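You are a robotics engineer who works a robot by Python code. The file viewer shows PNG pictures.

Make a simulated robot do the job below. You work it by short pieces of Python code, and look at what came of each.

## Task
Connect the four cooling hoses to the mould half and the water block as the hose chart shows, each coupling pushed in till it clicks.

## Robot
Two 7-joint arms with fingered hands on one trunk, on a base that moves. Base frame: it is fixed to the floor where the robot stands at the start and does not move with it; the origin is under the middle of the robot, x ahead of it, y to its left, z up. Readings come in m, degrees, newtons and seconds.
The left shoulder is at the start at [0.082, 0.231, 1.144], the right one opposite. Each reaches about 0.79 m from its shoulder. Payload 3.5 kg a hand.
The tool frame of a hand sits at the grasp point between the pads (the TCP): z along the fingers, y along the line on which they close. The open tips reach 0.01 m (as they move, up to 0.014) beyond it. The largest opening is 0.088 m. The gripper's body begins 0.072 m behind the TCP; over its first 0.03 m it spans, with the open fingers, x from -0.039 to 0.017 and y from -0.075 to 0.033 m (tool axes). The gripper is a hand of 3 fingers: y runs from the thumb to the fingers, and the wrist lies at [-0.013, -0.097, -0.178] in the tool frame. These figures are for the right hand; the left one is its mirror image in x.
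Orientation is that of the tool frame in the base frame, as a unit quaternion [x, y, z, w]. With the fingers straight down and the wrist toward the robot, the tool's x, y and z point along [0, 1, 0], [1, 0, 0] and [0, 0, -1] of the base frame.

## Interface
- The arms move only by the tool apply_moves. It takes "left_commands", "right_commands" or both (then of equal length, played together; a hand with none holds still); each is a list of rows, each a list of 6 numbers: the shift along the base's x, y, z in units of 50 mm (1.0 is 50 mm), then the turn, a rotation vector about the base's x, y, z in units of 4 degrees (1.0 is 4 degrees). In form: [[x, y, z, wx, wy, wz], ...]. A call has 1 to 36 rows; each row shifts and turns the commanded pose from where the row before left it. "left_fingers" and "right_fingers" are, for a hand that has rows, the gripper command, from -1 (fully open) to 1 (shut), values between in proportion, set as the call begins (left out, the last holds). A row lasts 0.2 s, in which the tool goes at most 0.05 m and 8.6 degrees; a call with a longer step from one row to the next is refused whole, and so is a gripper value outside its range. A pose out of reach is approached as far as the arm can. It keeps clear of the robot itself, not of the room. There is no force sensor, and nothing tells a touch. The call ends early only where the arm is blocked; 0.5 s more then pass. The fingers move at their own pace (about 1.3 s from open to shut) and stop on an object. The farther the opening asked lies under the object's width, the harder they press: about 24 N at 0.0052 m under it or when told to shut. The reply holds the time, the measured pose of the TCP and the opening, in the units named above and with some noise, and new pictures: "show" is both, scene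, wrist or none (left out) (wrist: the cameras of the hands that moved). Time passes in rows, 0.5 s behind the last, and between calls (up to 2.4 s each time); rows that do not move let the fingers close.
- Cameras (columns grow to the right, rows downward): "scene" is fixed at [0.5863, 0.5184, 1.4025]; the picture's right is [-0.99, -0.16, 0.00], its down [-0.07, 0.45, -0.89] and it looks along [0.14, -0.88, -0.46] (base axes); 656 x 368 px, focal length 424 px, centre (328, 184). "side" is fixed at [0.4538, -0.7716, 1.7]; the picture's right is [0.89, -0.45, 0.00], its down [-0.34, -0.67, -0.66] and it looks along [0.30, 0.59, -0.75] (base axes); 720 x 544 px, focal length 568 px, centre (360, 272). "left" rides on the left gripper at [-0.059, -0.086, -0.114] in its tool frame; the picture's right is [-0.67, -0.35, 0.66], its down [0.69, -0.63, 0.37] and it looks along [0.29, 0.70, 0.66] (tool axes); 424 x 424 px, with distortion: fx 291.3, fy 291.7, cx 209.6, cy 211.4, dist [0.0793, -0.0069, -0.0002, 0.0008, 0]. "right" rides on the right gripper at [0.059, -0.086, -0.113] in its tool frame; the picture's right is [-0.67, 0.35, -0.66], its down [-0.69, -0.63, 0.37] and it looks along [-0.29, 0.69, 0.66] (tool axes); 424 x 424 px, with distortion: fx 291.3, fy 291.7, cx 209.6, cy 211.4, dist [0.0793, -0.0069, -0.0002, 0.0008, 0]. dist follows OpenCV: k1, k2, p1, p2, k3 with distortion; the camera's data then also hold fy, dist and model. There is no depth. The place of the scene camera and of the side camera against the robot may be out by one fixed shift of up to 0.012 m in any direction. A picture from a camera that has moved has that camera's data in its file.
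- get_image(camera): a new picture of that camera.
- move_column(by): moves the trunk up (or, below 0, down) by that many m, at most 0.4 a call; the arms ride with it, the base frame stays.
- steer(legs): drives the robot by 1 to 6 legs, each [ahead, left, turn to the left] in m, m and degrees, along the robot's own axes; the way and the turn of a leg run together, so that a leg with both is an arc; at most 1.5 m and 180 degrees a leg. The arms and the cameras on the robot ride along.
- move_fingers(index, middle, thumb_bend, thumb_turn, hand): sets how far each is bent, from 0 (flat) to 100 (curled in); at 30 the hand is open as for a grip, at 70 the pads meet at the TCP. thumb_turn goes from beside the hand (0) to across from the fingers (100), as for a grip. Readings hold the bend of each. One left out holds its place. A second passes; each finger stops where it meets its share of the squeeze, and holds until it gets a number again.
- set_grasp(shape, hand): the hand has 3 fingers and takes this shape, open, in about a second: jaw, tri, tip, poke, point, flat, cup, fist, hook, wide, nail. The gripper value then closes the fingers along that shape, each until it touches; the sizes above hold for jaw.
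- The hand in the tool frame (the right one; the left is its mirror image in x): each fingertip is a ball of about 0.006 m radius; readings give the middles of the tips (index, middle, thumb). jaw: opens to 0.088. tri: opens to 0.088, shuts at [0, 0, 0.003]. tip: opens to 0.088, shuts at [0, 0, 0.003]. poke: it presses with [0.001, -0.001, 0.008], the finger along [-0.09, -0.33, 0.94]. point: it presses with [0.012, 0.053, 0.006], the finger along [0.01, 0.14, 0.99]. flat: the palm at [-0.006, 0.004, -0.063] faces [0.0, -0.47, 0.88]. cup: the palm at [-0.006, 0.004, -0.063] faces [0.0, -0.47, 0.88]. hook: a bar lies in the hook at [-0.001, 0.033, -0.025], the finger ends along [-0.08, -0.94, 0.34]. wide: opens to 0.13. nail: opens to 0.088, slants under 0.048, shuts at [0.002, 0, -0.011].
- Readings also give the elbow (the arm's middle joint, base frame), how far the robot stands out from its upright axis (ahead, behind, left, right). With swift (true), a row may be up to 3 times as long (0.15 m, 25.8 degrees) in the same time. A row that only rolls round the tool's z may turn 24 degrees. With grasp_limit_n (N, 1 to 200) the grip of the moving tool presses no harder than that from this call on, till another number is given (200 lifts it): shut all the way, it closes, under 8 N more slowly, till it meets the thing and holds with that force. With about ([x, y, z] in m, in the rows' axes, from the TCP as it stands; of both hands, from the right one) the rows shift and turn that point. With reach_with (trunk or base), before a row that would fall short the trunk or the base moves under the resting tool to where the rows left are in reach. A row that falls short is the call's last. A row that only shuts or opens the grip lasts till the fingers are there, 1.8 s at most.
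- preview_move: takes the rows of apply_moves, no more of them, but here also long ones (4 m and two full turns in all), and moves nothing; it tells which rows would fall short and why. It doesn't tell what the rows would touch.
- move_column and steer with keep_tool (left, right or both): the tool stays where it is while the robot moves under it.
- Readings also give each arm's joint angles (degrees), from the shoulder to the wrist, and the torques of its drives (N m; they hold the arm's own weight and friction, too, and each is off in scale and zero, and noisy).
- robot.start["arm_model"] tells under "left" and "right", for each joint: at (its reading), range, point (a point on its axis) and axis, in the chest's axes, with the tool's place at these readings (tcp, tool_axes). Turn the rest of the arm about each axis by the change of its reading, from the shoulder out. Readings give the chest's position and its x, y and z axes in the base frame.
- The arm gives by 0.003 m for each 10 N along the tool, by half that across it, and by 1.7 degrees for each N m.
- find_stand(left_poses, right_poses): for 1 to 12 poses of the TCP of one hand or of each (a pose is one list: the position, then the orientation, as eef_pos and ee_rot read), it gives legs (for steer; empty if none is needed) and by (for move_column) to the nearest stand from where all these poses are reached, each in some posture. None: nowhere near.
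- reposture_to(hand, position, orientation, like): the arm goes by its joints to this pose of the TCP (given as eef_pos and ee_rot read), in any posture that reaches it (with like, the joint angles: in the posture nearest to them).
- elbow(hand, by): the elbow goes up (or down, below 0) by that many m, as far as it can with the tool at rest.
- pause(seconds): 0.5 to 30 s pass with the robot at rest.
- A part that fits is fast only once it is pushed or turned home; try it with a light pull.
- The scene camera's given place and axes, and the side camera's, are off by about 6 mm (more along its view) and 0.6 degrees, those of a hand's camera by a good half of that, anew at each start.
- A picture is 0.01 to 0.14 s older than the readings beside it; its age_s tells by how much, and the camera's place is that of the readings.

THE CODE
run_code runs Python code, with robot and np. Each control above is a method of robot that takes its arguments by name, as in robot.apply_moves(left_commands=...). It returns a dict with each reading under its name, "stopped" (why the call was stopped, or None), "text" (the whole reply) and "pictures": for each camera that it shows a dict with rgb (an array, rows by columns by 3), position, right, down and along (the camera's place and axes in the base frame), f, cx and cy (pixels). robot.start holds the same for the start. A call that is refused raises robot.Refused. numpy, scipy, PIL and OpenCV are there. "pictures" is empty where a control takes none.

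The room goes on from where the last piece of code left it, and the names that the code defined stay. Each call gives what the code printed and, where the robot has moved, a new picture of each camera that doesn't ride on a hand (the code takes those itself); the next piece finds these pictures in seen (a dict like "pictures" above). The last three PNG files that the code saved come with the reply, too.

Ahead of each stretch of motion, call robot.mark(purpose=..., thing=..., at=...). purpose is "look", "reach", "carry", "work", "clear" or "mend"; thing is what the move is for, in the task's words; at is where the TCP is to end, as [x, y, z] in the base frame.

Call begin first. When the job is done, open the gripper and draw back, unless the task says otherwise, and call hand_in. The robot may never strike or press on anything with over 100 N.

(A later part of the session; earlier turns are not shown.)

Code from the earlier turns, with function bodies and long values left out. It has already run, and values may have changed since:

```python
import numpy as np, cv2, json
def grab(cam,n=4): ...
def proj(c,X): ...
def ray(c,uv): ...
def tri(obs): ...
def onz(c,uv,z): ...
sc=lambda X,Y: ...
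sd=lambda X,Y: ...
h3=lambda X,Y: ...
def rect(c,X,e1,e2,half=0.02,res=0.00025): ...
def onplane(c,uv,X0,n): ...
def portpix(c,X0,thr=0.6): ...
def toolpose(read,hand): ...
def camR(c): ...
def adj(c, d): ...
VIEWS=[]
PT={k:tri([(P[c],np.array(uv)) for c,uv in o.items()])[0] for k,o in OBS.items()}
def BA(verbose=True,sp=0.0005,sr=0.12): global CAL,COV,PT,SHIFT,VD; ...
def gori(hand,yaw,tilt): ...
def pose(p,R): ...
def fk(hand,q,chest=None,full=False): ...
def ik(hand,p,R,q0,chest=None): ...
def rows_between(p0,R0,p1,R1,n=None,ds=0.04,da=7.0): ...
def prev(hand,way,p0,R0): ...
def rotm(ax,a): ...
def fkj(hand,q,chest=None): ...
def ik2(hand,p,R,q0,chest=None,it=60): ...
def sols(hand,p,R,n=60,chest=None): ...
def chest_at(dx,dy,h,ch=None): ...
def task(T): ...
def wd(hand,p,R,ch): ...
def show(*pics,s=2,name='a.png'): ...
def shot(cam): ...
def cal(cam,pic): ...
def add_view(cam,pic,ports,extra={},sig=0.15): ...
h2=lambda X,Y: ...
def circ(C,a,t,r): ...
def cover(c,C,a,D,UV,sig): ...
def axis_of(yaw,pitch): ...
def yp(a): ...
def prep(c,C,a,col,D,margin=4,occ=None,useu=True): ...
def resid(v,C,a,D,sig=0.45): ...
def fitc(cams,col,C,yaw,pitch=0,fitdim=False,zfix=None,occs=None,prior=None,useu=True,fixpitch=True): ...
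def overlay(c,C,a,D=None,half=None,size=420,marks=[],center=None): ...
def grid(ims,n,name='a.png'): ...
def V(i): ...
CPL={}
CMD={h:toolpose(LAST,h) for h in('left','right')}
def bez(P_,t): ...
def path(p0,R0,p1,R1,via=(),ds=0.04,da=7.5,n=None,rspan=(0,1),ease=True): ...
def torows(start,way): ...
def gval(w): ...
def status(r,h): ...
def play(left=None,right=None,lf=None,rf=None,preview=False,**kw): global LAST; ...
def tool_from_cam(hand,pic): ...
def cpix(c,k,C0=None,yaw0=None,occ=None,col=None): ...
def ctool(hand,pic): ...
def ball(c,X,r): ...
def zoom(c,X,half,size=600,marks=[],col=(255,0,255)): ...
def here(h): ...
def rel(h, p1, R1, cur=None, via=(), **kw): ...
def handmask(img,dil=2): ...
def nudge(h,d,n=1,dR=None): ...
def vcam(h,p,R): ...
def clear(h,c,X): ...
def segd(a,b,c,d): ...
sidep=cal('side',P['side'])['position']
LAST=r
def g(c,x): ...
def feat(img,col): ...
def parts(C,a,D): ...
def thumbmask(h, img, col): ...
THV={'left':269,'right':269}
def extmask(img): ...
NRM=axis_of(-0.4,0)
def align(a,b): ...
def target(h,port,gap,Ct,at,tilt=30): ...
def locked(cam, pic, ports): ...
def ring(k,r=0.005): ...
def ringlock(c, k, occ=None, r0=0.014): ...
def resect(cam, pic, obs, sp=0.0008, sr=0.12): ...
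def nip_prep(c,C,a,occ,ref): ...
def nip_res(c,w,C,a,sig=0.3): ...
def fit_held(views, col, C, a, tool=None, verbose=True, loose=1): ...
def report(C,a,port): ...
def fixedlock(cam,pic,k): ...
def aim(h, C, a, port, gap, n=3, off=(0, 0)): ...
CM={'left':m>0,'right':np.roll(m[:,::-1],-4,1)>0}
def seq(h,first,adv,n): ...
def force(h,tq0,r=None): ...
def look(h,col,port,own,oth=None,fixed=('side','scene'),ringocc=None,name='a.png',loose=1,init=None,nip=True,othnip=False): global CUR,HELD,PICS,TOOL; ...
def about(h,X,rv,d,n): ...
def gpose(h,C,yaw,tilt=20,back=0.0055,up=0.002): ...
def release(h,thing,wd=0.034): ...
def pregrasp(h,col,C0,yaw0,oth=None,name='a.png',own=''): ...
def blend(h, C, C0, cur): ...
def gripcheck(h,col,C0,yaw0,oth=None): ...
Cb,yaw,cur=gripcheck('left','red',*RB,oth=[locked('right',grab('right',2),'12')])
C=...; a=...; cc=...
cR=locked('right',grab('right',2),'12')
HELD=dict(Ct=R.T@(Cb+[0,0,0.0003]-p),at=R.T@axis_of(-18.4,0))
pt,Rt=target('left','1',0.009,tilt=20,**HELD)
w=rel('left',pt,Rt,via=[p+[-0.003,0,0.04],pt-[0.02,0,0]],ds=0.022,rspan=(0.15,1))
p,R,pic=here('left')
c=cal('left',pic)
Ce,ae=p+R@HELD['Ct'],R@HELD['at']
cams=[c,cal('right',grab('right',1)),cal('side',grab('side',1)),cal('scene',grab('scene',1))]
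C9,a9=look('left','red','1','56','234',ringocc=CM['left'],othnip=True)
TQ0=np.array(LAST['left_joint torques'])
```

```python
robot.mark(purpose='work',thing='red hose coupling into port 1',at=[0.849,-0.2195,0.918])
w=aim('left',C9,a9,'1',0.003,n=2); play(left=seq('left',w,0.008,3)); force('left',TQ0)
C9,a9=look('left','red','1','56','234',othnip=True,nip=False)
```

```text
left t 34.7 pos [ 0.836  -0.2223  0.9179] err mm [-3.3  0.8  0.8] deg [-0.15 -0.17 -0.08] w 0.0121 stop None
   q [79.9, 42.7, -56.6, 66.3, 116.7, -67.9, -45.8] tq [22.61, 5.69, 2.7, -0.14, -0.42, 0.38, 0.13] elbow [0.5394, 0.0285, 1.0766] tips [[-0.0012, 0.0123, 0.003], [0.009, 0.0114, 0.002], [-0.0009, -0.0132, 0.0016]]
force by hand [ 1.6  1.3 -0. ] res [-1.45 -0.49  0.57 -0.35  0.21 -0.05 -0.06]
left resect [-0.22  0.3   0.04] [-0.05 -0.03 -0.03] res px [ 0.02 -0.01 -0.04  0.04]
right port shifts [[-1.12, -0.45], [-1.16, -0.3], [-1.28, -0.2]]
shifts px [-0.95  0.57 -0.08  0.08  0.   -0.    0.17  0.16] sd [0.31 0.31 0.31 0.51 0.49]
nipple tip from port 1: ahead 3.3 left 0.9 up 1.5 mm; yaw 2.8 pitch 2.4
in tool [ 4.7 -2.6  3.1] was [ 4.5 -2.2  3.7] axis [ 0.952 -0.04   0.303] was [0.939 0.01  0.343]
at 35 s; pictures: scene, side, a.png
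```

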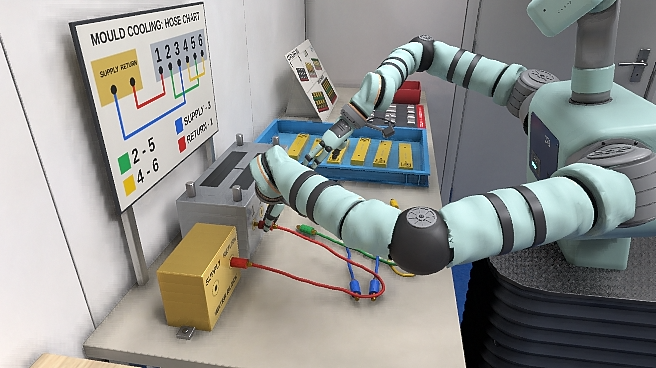

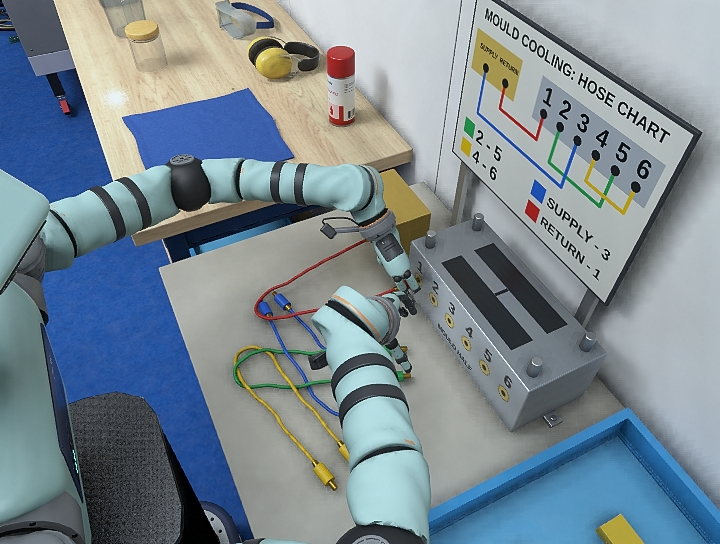

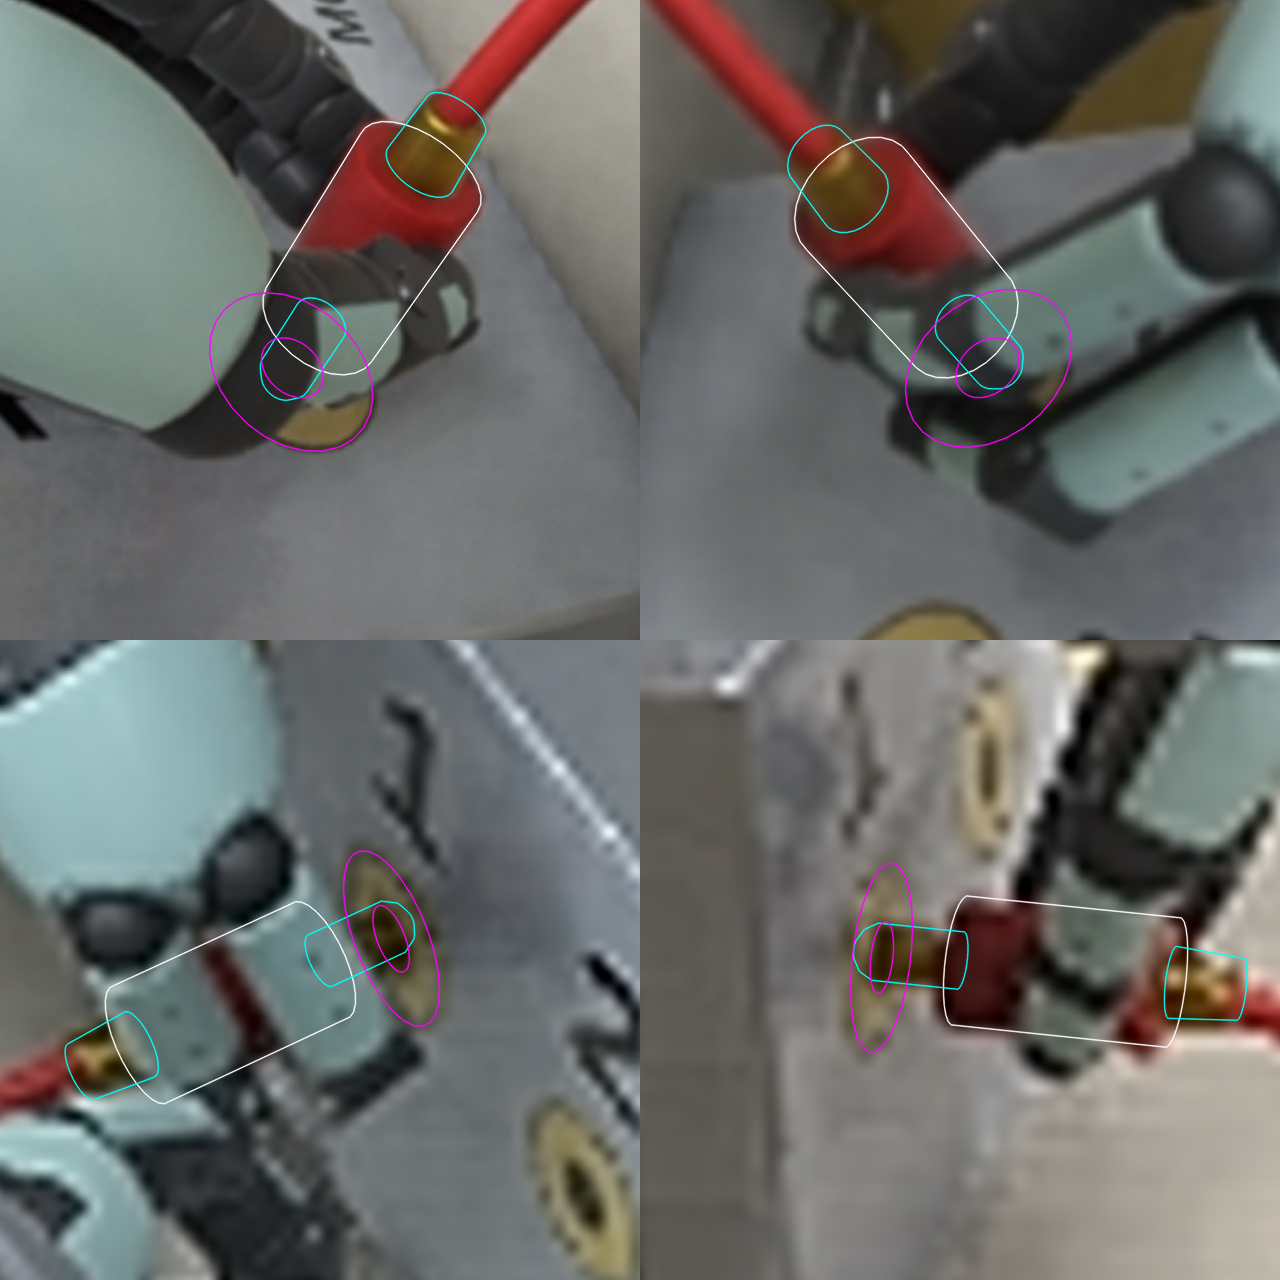

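```python
w=nudge('left',NRM*0.003+[0,0.001,0],1); p_,R_=w[-1]
w+=[(p_+(NRM*0.0155+[0,0.0003,-0.0012])*(i+1)/6,R_) for i in range(6)]
play(left=w); force('left',TQ0)
C9,a9=look('left','red','1','56','234',othnip=True,nip=False,init=(PT['1']-NRM*0.016,NRM))
```

```text
left t 36.9 pos [ 0.8524 -0.2212  0.919 ] err mm [-5.4  0.7  3.1] deg [-0.04  0.05 -0.06] w 0.0103 stop None
   q [81.5, 39.2, -55.6, 58.2, 118.6, -70.3, -49.8] tq [23.75, 6.12, 3.28, -1.52, -1.15, 1.37, -0.12] elbow [0.5495, 0.0084, 1.0803] tips [[-0.0084, 0.0124, 0.004], [0.009, 0.0114, 0.002], [-0.0058, -0.0116, 0.002]]
force by hand [11.1 -0.5 -1.4] res [-1.53 -0.39  0.63 -0.25  0.18 -0.06 -0.08]
left resect [-0.15 -0.29 -0.07] [ 0.02 -0.01  0.  ] res px [-0.03 -0.06  0.03  0.04]
right port shifts [[-0.96, -0.74], [-1.05, -0.62], [-1.13, -0.73]]
shifts px [ 0.75  0.31 -0.02  0.04  0.21 -0.07  0.41 -0.05] sd [0.28 0.28 0.29 0.52 0.5 ]
nipple tip from port 1: ahead 13.4 left 1.1 up 2.2 mm; yaw 3.5 pitch 3.6
in tool [-1.4 -1.6  1.5] was [ 4.7 -2.6  3.1] axis [ 0.958 -0.051  0.281] was [ 0.952 -0.04   0.303]
at 37 s; pictures: scene, side, a.png
```

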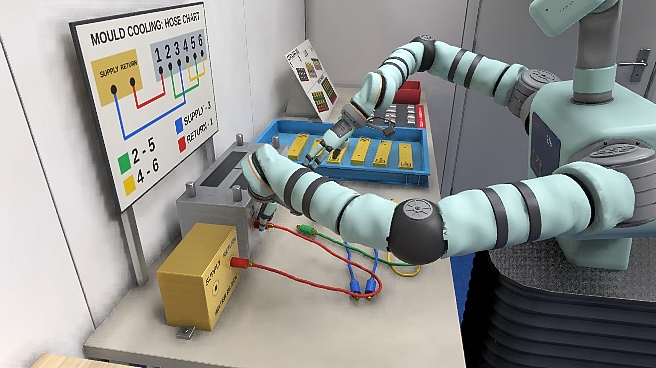

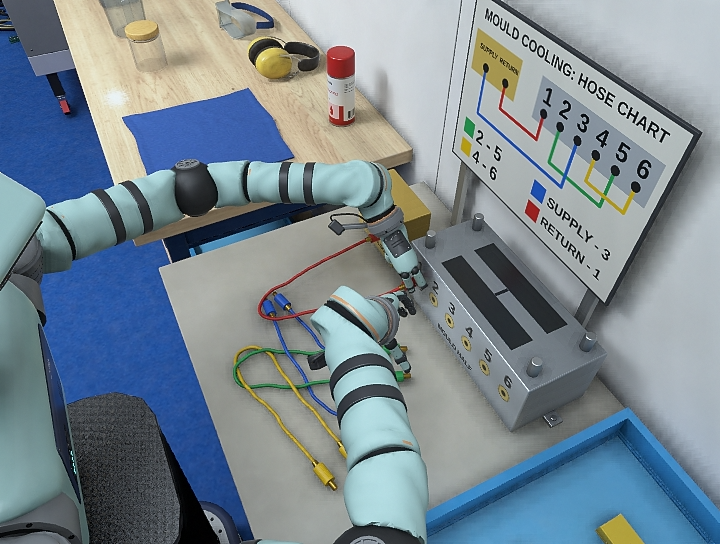

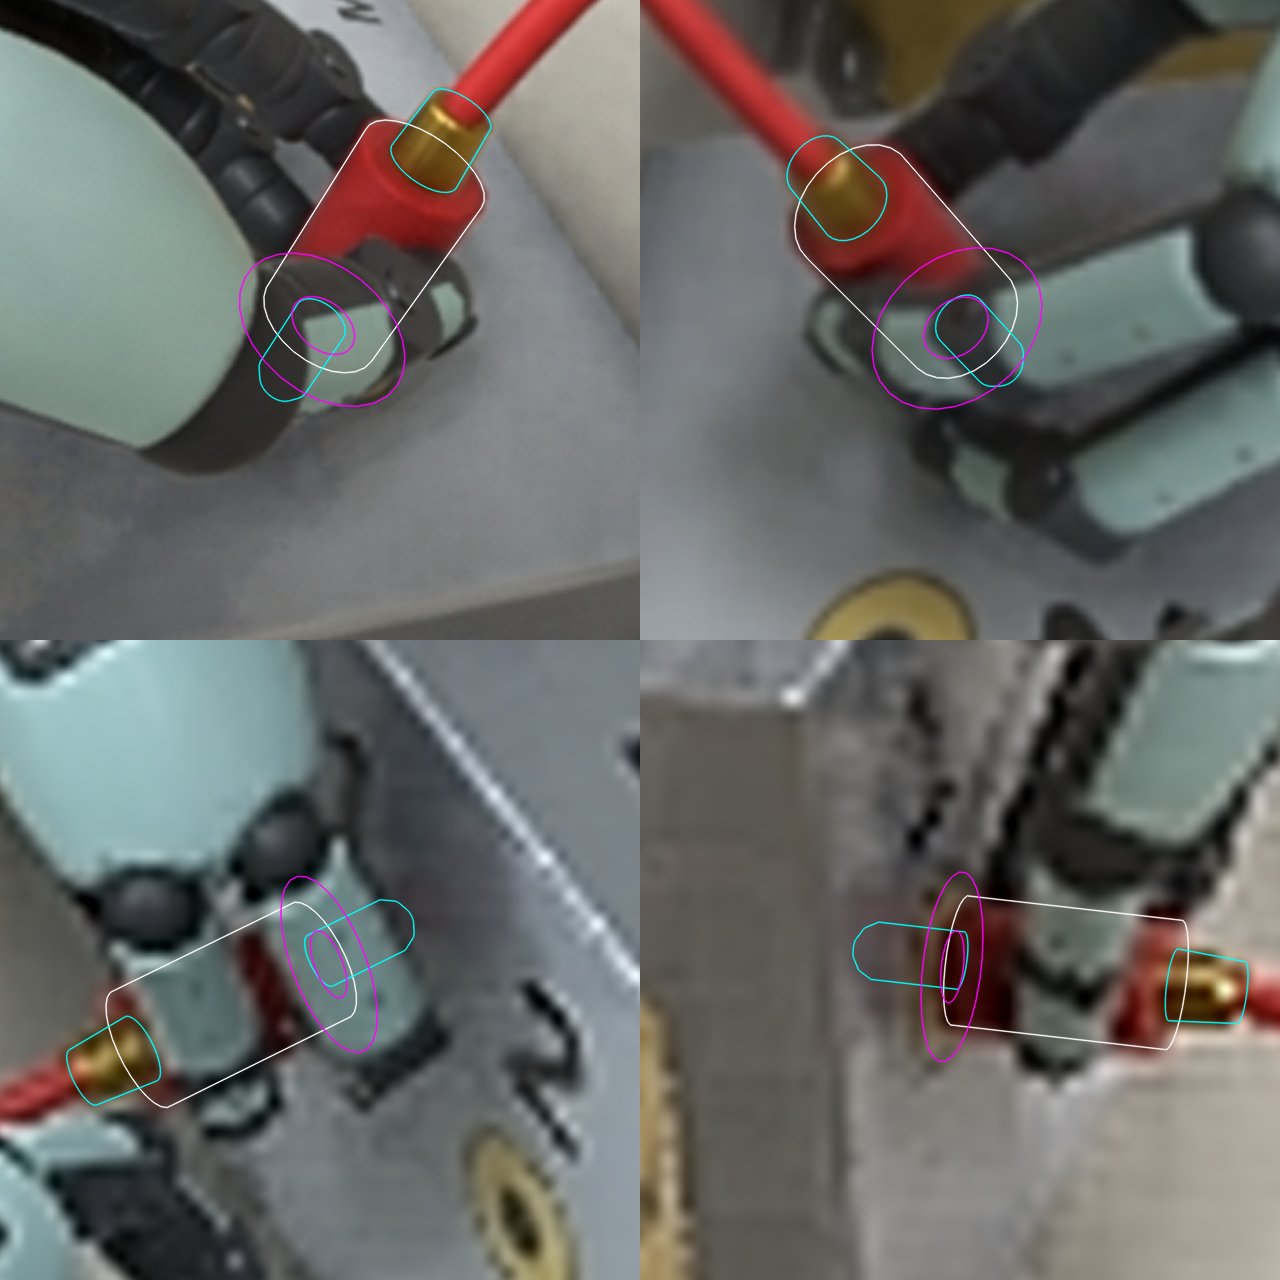

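```python
play(left=nudge('left',NRM*0.0025+[0,0.0008,0],1)); force('left',TQ0)
C9,a9=look('left','red','1','56','234',othnip=True,nip=False,init=CUR)
```

```text
left t 37.5 pos [ 0.8536 -0.2198  0.9188] err mm [-6.7  1.3  2.9] deg [ 0.02  0.05 -0.4 ] w 0.0106 stop None
   q [81.7, 38.6, -55.4, 56.8, 119.1, -70.8, -50.7] tq [24.54, 7.32, 3.05, -2.35, -1.69, 1.56, -0.14] elbow [0.5468, 0.007, 1.0797] tips [[-0.0045, 0.0119, 0.0039], [0.009, 0.0114, 0.002], [-0.0058, -0.0116, 0.002]]
force by hand [13.9  0.6 -1.8] res [-2.28 -0.48  0.91 -0.24  0.28 -0.11 -0.15]
left resect [ 0.39 -0.12  0.13] [-0.01  0.06  0.01] res px [ 0.01 -0.07  0.02  0.07]
right port shifts [[0.27, -1.73], [0.17, -1.57], [0.1, -1.67]]
shifts px [ 0.56  0.16 -0.05  0.13  0.34 -0.03  0.69  0.06] sd [0.29 0.28 0.3  0.54 0.52]
nipple tip from port 1: ahead 14.8 left 2.1 up 2.1 mm; yaw 3.6 pitch 3.3
in tool [-1.1 -1.   3.3] was [-1.4 -1.6  1.5] axis [ 0.957 -0.056  0.284] was [ 0.958 -0.051  0.281]
at 38 s; pictures: scene, side, a.png
```

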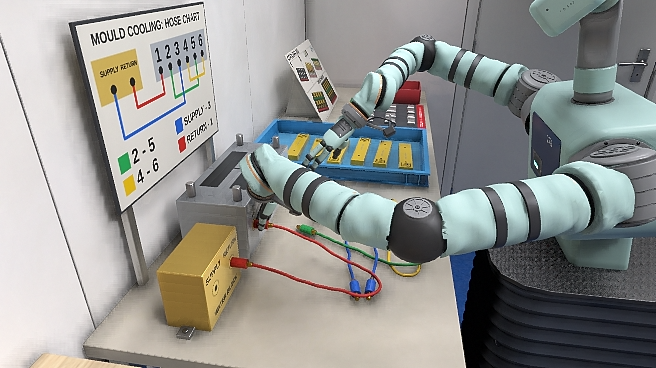

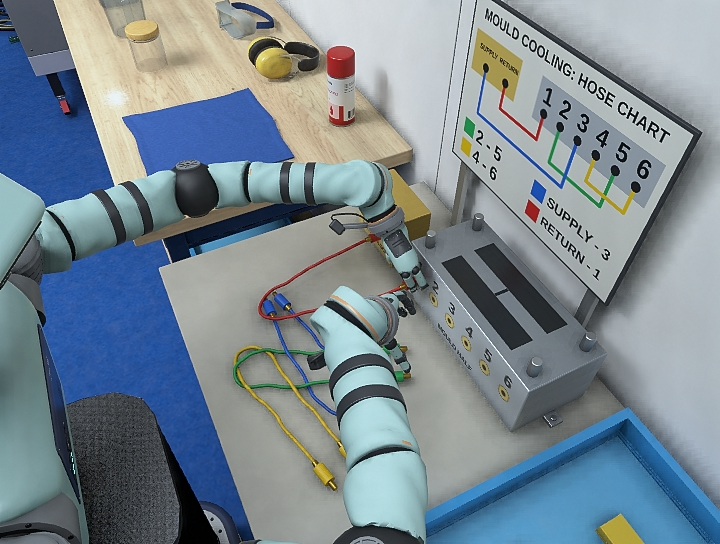

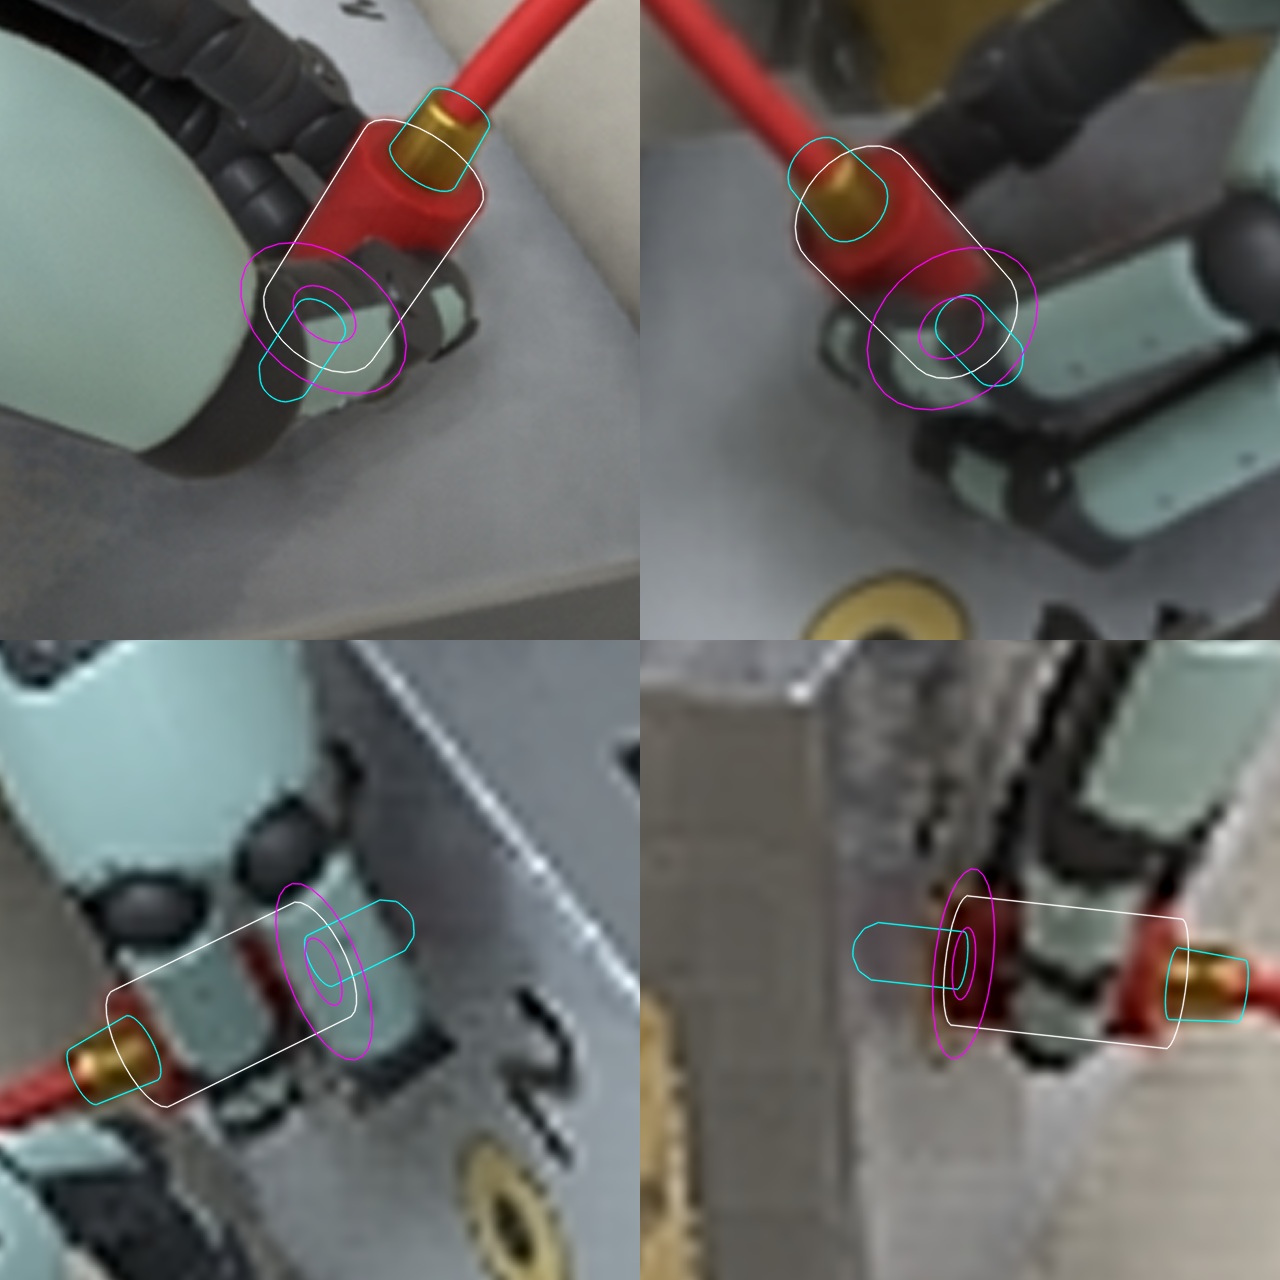

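```python
play(left=nudge('left',-NRM*0.012+[0,0,0.001],3)); force('left',TQ0)
C9,a9=look('left','red','1','56','234',othnip=True,nip=False,init=CUR)
```

```text
left t 38.4 pos [ 0.8487 -0.2191  0.9176] err mm [0.4 1.9 0.7] deg [-0.17 -0.06  0.03] w 0.0107 stop None
   q [80.6, 40.9, -55.7, 61.8, 117.5, -69.2, -48.0] tq [18.73, 3.45, 1.4, 1.28, 0.64, -0.46, 0.26] elbow [0.5447, 0.0171, 1.0789] tips [[-0.0041, 0.0116, 0.0041], [0.01, 0.0121, 0.0022], [0.0001, -0.0123, 0.0021]]
force by hand [-6.1  0.4 -2.4] res [-0.06 -0.45  0.21 -0.25 -0.04  0.    0.06]
left resect [-0.41 -0.85 -0.18] [ 0.06 -0.03  0.01] res px [-0.1  -0.16  0.08  0.11]
right port shifts [[-1.22, -0.61], [-1.32, -0.36], [-1.45, -0.24]]
shifts px [ 0.13  0.28 -0.02  0.1   0.13 -0.02  0.48  0.1 ] sd [0.3  0.29 0.29 0.56 0.55]
nipple tip from port 1: ahead 14.6 left 1.9 up 2.5 mm; yaw 0.8 pitch 4.8
in tool [ 2.7 -0.8  1.8] was [-1.1 -1.   3.3] axis [ 0.965 -0.002  0.263] was [ 0.957 -0.056  0.284]
at 38 s; pictures: scene, side, a.png
```

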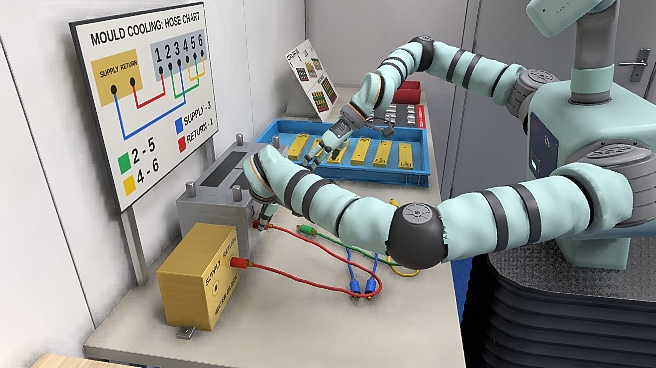

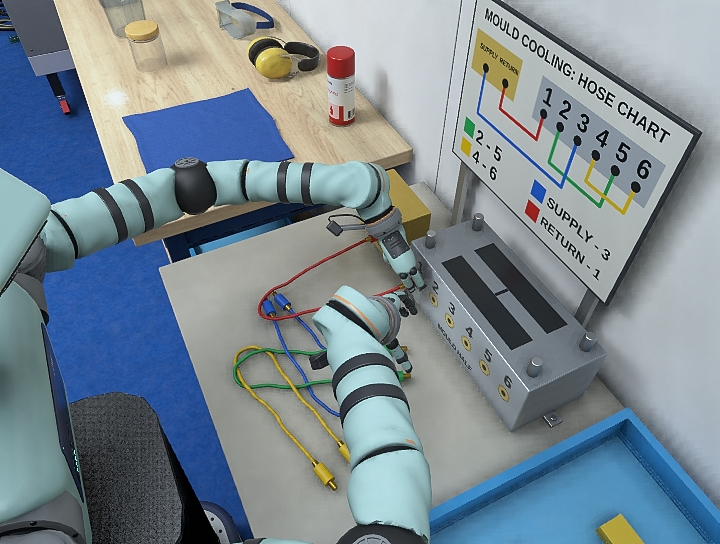

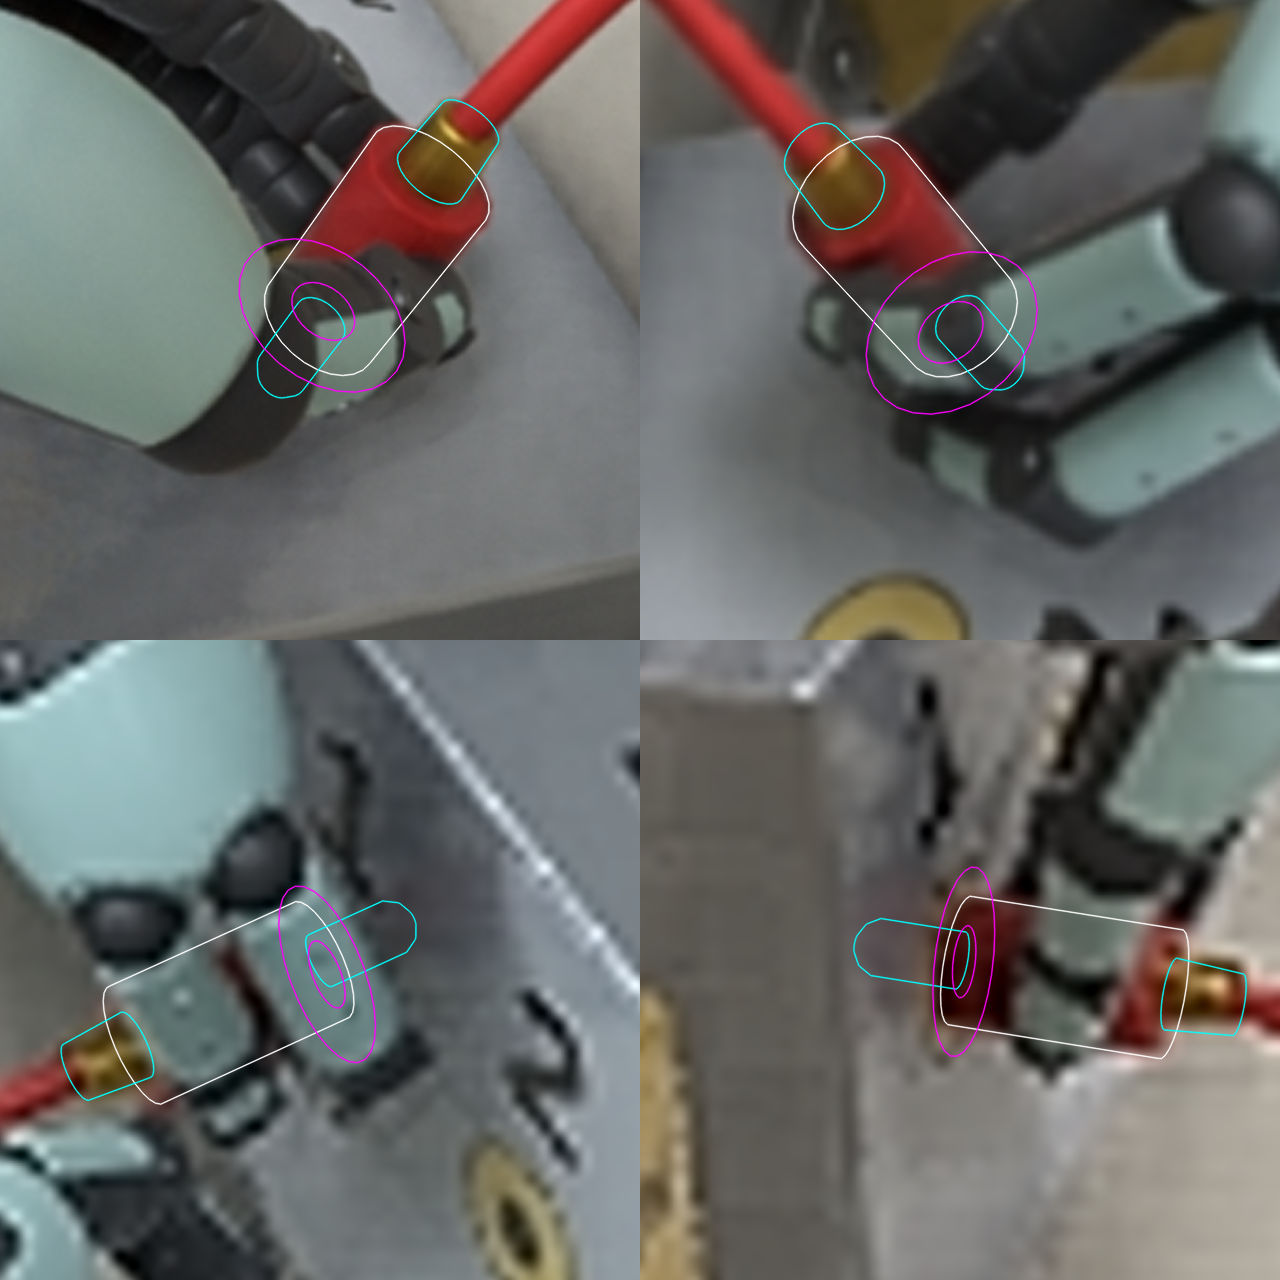

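```python
CH=(np.array(LAST['chest position']),np.array(LAST['chest axes']).T)
for h,k in[('left','2'),('right','2'),('left','3'),('right','3'),('left','S'),('right','4'),('right','5'),('right','6'),('left','4')]:
    print(h,k,[(tl,round(wd(h,PT[k]-NRM*0.008,gori(h,0,tl),CH),3)) for tl in(20,23,26,30)])
qR=np.array(LAST['right_joint angles'])
for x,y,z,yw,tl in[(0.75,-0.46,1.0,-30,30),(0.72,-0.46,1.0,-30,30),(0.72,-0.47,0.98,-30,30),(0.73,-0.46,0.97,-25,30),(0.71,-0.45,0.97,-30,30)]:
    p_=np.array([x,y,z]); R_=gori('right',yw,tl); q,ok=ik2('right',p_,R_,qR,CH); pts=fkj('right',q,CH)[2]; chain=list(pts[1:])+[p_,p_+R_@[0,0.055,0]]
    print((x,y,z,yw),[clear('right',vcam('right',p_,R_),PT[k]) for k in '12345'],round(min(segd(sidep,PT['2']-[.015,0,0],a_,b_) for a_,b_ in zip(chain[:-1],chain[1:])),3))
cR=locked('right',grab('right',3),'234')
for k in('greenA','greenB'):
    C,a,_=fitc([cR],'green',PT[k],CPL[k][1],zfix=PT[k][2]); print(k,((C-PT[k])*1e3).round(1),yp(a))
```

```text
left 2 [(20, np.float64(0.556)), (23, np.float64(0.547)), (26, np.float64(0.539)), (30, np.float64(0.528))]
right 2 [(20, np.float64(0.588)), (23, np.float64(0.58)), (26, np.float64(0.572)), (30, np.float64(0.561))]
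left 3 [(20, np.float64(0.566)), (23, np.float64(0.557)), (26, np.float64(0.549)), (30, np.float64(0.539))]
right 3 [(20, np.float64(0.573)), (23, np.float64(0.565)), (26, np.float64(0.556)), (30, np.float64(0.546))]
left S [(20, np.float64(0.577)), (23, np.float64(0.569)), (26, np.float64(0.561)), (30, np.float64(0.55))]
right 4 [(20, np.float64(0.563)), (23, np.float64(0.554)), (26, np.float64(0.546)), (30, np.float64(0.535))]
right 5 [(20, np.float64(0.557)), (23, np.float64(0.548)), (26, np.float64(0.54)), (30, np.float64(0.529))]
right 6 [(20, np.float64(0.556)), (23, np.float64(0.547)), (26, np.float64(0.539)), (30, np.float64(0.528))]
left 4 [(20, np.float64(0.58)), (23, np.float64(0.572)), (26, np.float64(0.565)), (30, np.float64(0.554))]
(0.75, -0.46, 1.0, -30) [np.float32(83.0851), np.float32(59.385517), np.float32(35.18751), np.float32(12.3237), np.float32(16.4316)] 0.075
(0.72, -0.46, 1.0, -30) [np.float32(70.90174), np.float32(42.28681), np.float32(20.125202), np.float32(0.0), np.float32(9.5851)] 0.083
(0.72, -0.47, 0.98, -30) [np.float32(72.86797), np.float32(43.298004), np.float32(13.2787), np.float32(0.0), np.float32(0.0)] 0.103
(0.73, -0.46, 0.97, -25) [np.float32(52.398636), np.float32(23.2079), np.float32(0.0), np.float32(0.0), np.float32(0.0)] 0.098
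(0.71, -0.45, 0.97, -30) [np.float32(54.30864), np.float32(22.7936), np.float32(0.0), np.float32(0.0), np.float32(0.0)] 0.101
right port shifts [[-1.22, -0.61], [-1.32, -0.36], [-1.45, -0.25]]
greenA [ 0.   0.7 -0. ] (np.float64(-25.722291416300575), np.float64(-0.06446571267777376))
greenB [-0.9 -0.2 -0. ] (np.float64(-21.14490490922839), np.float64(-0.11501519914215252))
at 38 s; pictures: none, as the robot has not moved
```

```python
release('left','red hose coupling in port 1',0.032)
GA=(PT['greenA'].copy(),-25.4); pg,Rg=gpose('left',*GA); pre=pg-0.016*Rg[:,2]
robot.mark(purpose='reach',thing='green hose coupling',at=[float(v) for v in pg])
p,R,_=here('left'); w=rel('left',pre,Rg,via=[p+[-0.025,0,0.055],pre+[0.005,0.01,0.10]],ds=0.03,rspan=(0.1,0.9))
wr=path(*CMD['right'],np.array([0.745,-0.47,0.99]),gori('right',-30,30),n=5)
play(left=w,right=wr,preview=True)
play(left=w,right=wr)
C,yaw,cur=pregrasp('left','green',*GA,oth=[locked('right',grab('right',2),'23')]); show(cur[2],shot('right'),name='b.png')
```

```text
left t 39.6 pos [ 0.8468 -0.2203  0.9172] err mm [-1.5  0.7  0.3] deg [0.05 0.05 0.07] w 0.033 stop None
   q [80.5, 40.9, -55.8, 62.1, 117.6, -69.3, -47.9] tq [22.5, 5.05, 2.57, 0.65, 0.12, 0.25, 0.12] elbow [0.543, 0.0183, 1.0816] tips [[-0.0037, 0.0223, 0.0031], [0.0102, 0.0224, 0.003], [-0.0001, -0.0246, 0.003]]
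every row is in reach
left fingertips at the last pose, as now bent (base frame): [[0.748, -0.311, 0.874], [0.761, -0.317, 0.879], [0.772, -0.271, 0.876]]
right fingertips at the last pose, as now bent (base frame): [[0.767, -0.426, 0.986], [0.778, -0.431, 0.992], [0.721, -0.514, 0.989]]
left t 42.2 pos [ 0.7607 -0.2932  0.8787] err mm [-2.1  1.8  1.4] deg [0.05 0.18 0.19] w 0.0324 stop None
   q [75.5, 36.9, -55.9, 72.8, 123.3, -75.8, -59.5] tq [21.08, 4.16, 2.35, 0.96, 0.21, 0.31, 0.13] elbow [0.5367, 0.0071, 1.0468] tips [[-0.0037, 0.0223, 0.0031], [0.0102, 0.0224, 0.003], [-0.0012, -0.023, 0.0025]]
right t 42.2 pos [ 0.7458 -0.4692  0.9928] err mm [0.8 0.8 2.8] deg [-0.01 -0.14 -0.13] w 0.0878 stop None
   q [99.3, 69.8, -83.6, 114.5, 76.9, -55.2, 26.3] tq [13.75, 2.67, 5.58, -0.63, -0.15, 0.07, 0.02] elbow [0.4763, -0.757, 1.1995] tips [[0.0049, 0.0497, 0.0026], [-0.0091, 0.0499, 0.0035], [0.0001, -0.0499, 0.0016]]
right port shifts [[-1.09, -0.05], [-1.08, -0.21]]
seen - expected [ 0.4 -0.1  0. ] [-24.2  -0. ]
at 42 s; pictures: scene, side, a.png, b.png
```

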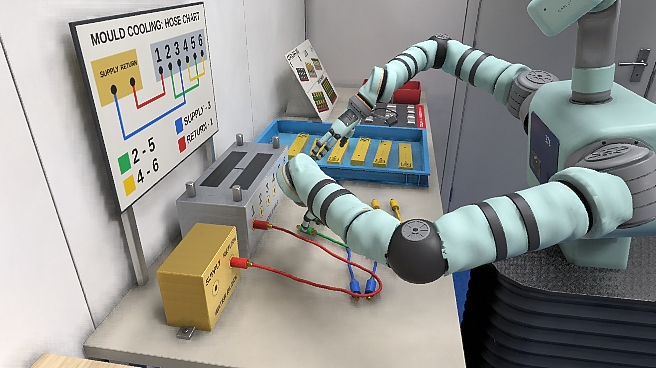

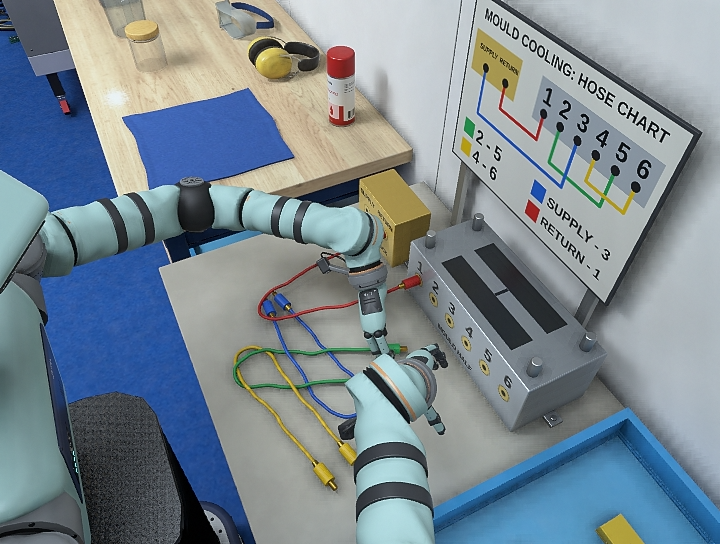

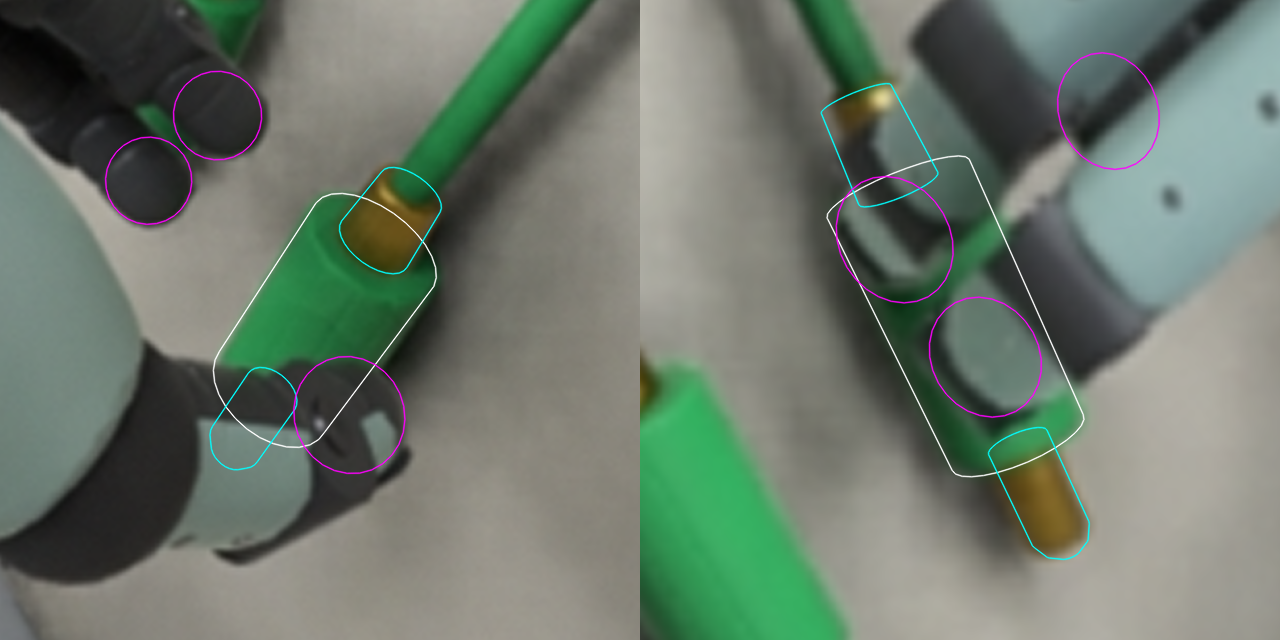

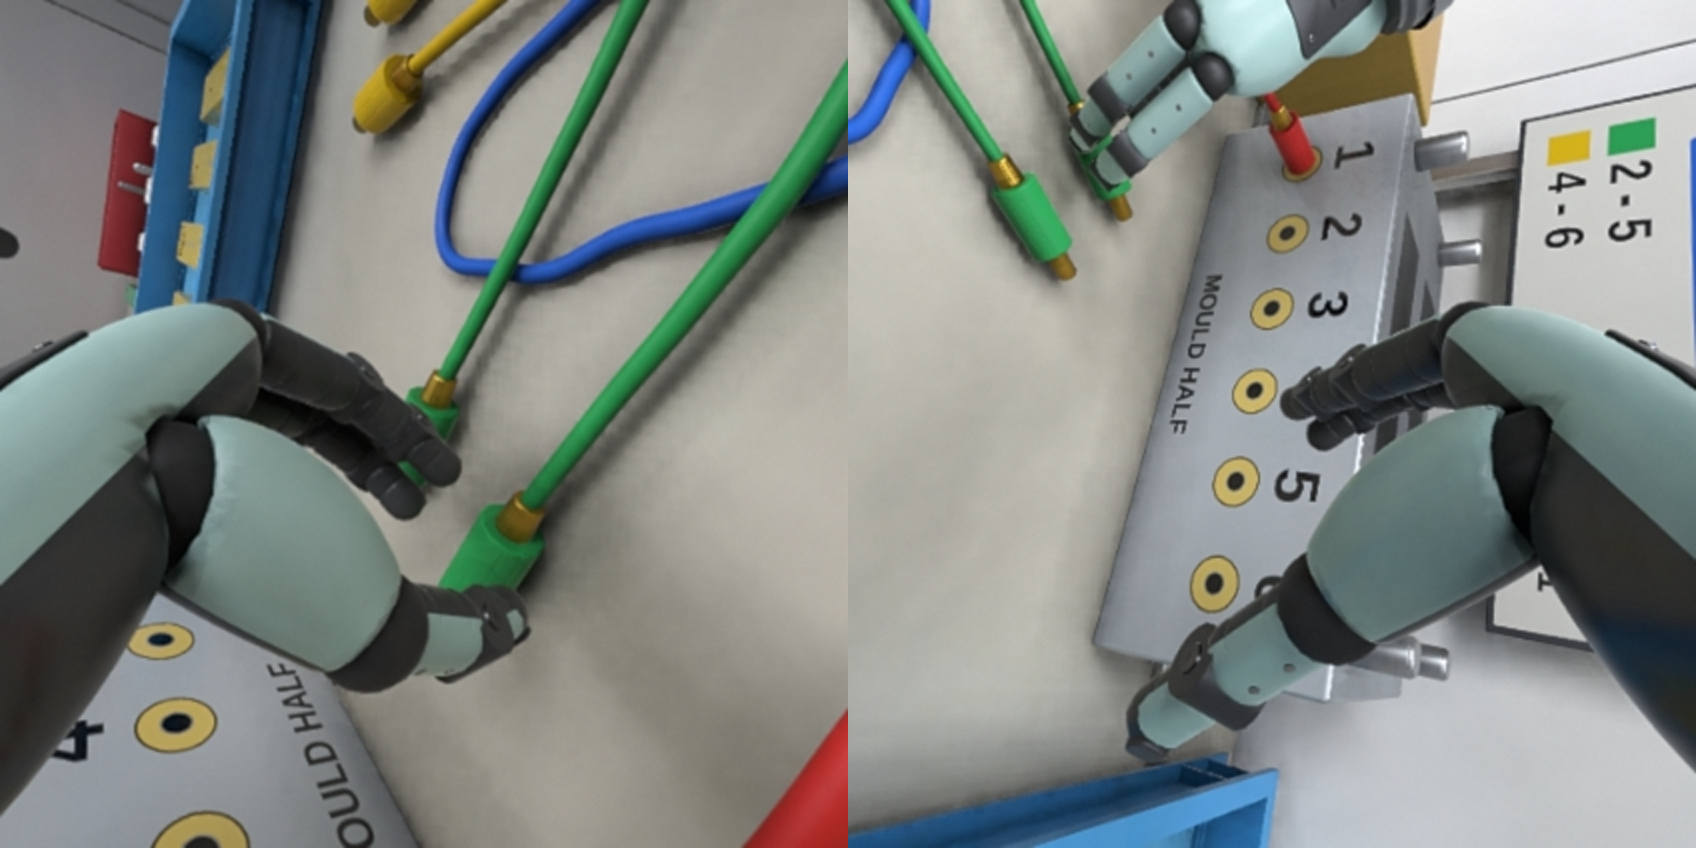

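```python
Rp=grab('right',2); add_view('right',Rp,'23456'); VIEWS[-1]['obs']['greenB']=(cpix(cal('right',Rp),'greenB')[0],0.4)
add_view('left',cur[2],'45'); VIEWS[-1]['obs']['greenA']=(proj(cal('left',cur[2]),C)[0],0.6)
BA(1,sp=0.0008,sr=0.12)
GA=(PT['greenA'].copy(),-25.2)
C,yaw,cur=pregrasp('left','green',*GA); Cb=blend('left',C,GA[0],cur)
pg,Rg=gpose('left',Cb,-25.2,back=0.0065)
play(left=rel('left',pg,Rg,cur=cur,n=3))
Cb,yaw,cur=gripcheck('left','green',*GA,oth=[locked('right',grab('right',2),'23')])
```

```text
right 2 [219.2 116.1] off mm [ 0.   0.3 -1.5]
right 3 [211.3 153.7] off mm [ 0.   0.4 -1.5]
right 4 [202.8 194.8] off mm [ 0.   0.3 -1.4]
right 5 [193.3 240.2] off mm [ 0.   0.3 -1.3]
right 6 [182.6 291.3] off mm [ 0.   0.2 -1.3]
left 4 [ 87.9 361. ] off mm [ 0.  -0.2 -0.2]
left 5 [ 80.  319.3] off mm [ 0.  -0.6 -0.2]
0 scene rms 0.23 worst wbTR 0.58 
1 side rms 0.38 worst mBL 1.19 
2 left rms 0.27 worst wbTR 0.67 [-0.06 -0.11  0.23  0.   -0.01  0.03]
3 right rms 0.39 worst wbBL 1.3 [0.11 0.   0.01 0.04 0.02 0.01]
4 left rms 0.26 worst mTL 1.07 [ 0.27 -0.19 -0.21  0.02  0.04 -0.02]
5 right rms 0.43 worst mTR 1.15 [-0.14  0.28 -0.18 -0.04 -0.05 -0.09]
6 left rms 0.06 worst greenA 0.17 [-0.44  0.84  0.02 -0.08 -0.07  0.03]
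7 left rms 0.08 worst redA 0.16 [-0.34  0.16  1.05  0.04  0.    0.  ]
8 right rms 0.03 worst greenB 0.09 [-0.51 -0.39  0.45  0.03 -0.06  0.02]
9 left rms 0.03 worst blueA 0.07 [ 0.28 -0.24 -0.23  0.02  0.02 -0.02]
10 left rms 0.06 worst blueA 0.12 [ 0.05 -0.26 -0.54  0.02  0.   -0.04]
11 right rms 0.06 worst greenB 0.19 [ 0.34  0.2  -0.4   0.    0.07  0.01]
12 left rms 0.15 worst greenA 0.29 [-0.01 -0.16 -0.04 -0.06 -0.01 -0.04]
scene [-6.7 -0.5  1.3] [ 0.22  0.   -0.28] +- [2.1 2.1 2.1]
side [2.  0.9 2.6] [ 0.02  0.58 -0.57] +- [2.6 2.4 2.1]
left [-2.6 -0.4  4.1] [-0.27 -0.19 -0.43] +- [1.4 0.8 1.3]
right [-2.   0.9 -3.2] [ 0.18 -0.16 -0.21] +- [1.6 1.  1.3]
S [ 0.8704 -0.0124  0.9153] [0.9 0.8 1.6]
R [ 0.8698 -0.0865  0.9153] [0.8 0.8 1.6]
1 [ 0.8689 -0.2195  0.9153] [0.8 0.8 1.6]
2 [ 0.8685 -0.2716  0.9153] [0.7 0.8 1.6]
3 [ 0.8682 -0.3236  0.9153] [0.8 0.8 1.6]
4 [ 0.8678 -0.3756  0.9153] [0.8 0.8 1.6]
5 [ 0.8674 -0.4277  0.9153] [0.8 0.8 1.6]
6 [ 0.867  -0.4797  0.9153] [0.9 0.9 1.6]
seen - expected [ 0.2 -0.   0. ] [-24.1  -0. ]
left t 43.3 pos [ 0.767  -0.2947  0.8624] err mm [-1.2  3.2  2.3] deg [0.16 0.13 0.22] w 0.0324 stop None
   q [74.5, 34.6, -55.7, 68.9, 122.3, -75.2, -62.7] tq [18.6, 4.14, 2.01, 0.31, -0.16, 0.01, 0.07] elbow [0.5432, -0.0044, 1.0384] tips [[-0.0037, 0.0223, 0.0031], [0.0102, 0.0224, 0.003], [-0.0012, -0.023, 0.0025]]
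right port shifts [[-0.77, -0.07], [-0.75, -0.19]]
seen - expected [ 0.8 -0.4  0. ] [-22.8   0. ]
sleeve from TCP: ahead 5.2, along y 0.6, below 1.5
at 43 s; pictures: scene, side, a.png
```

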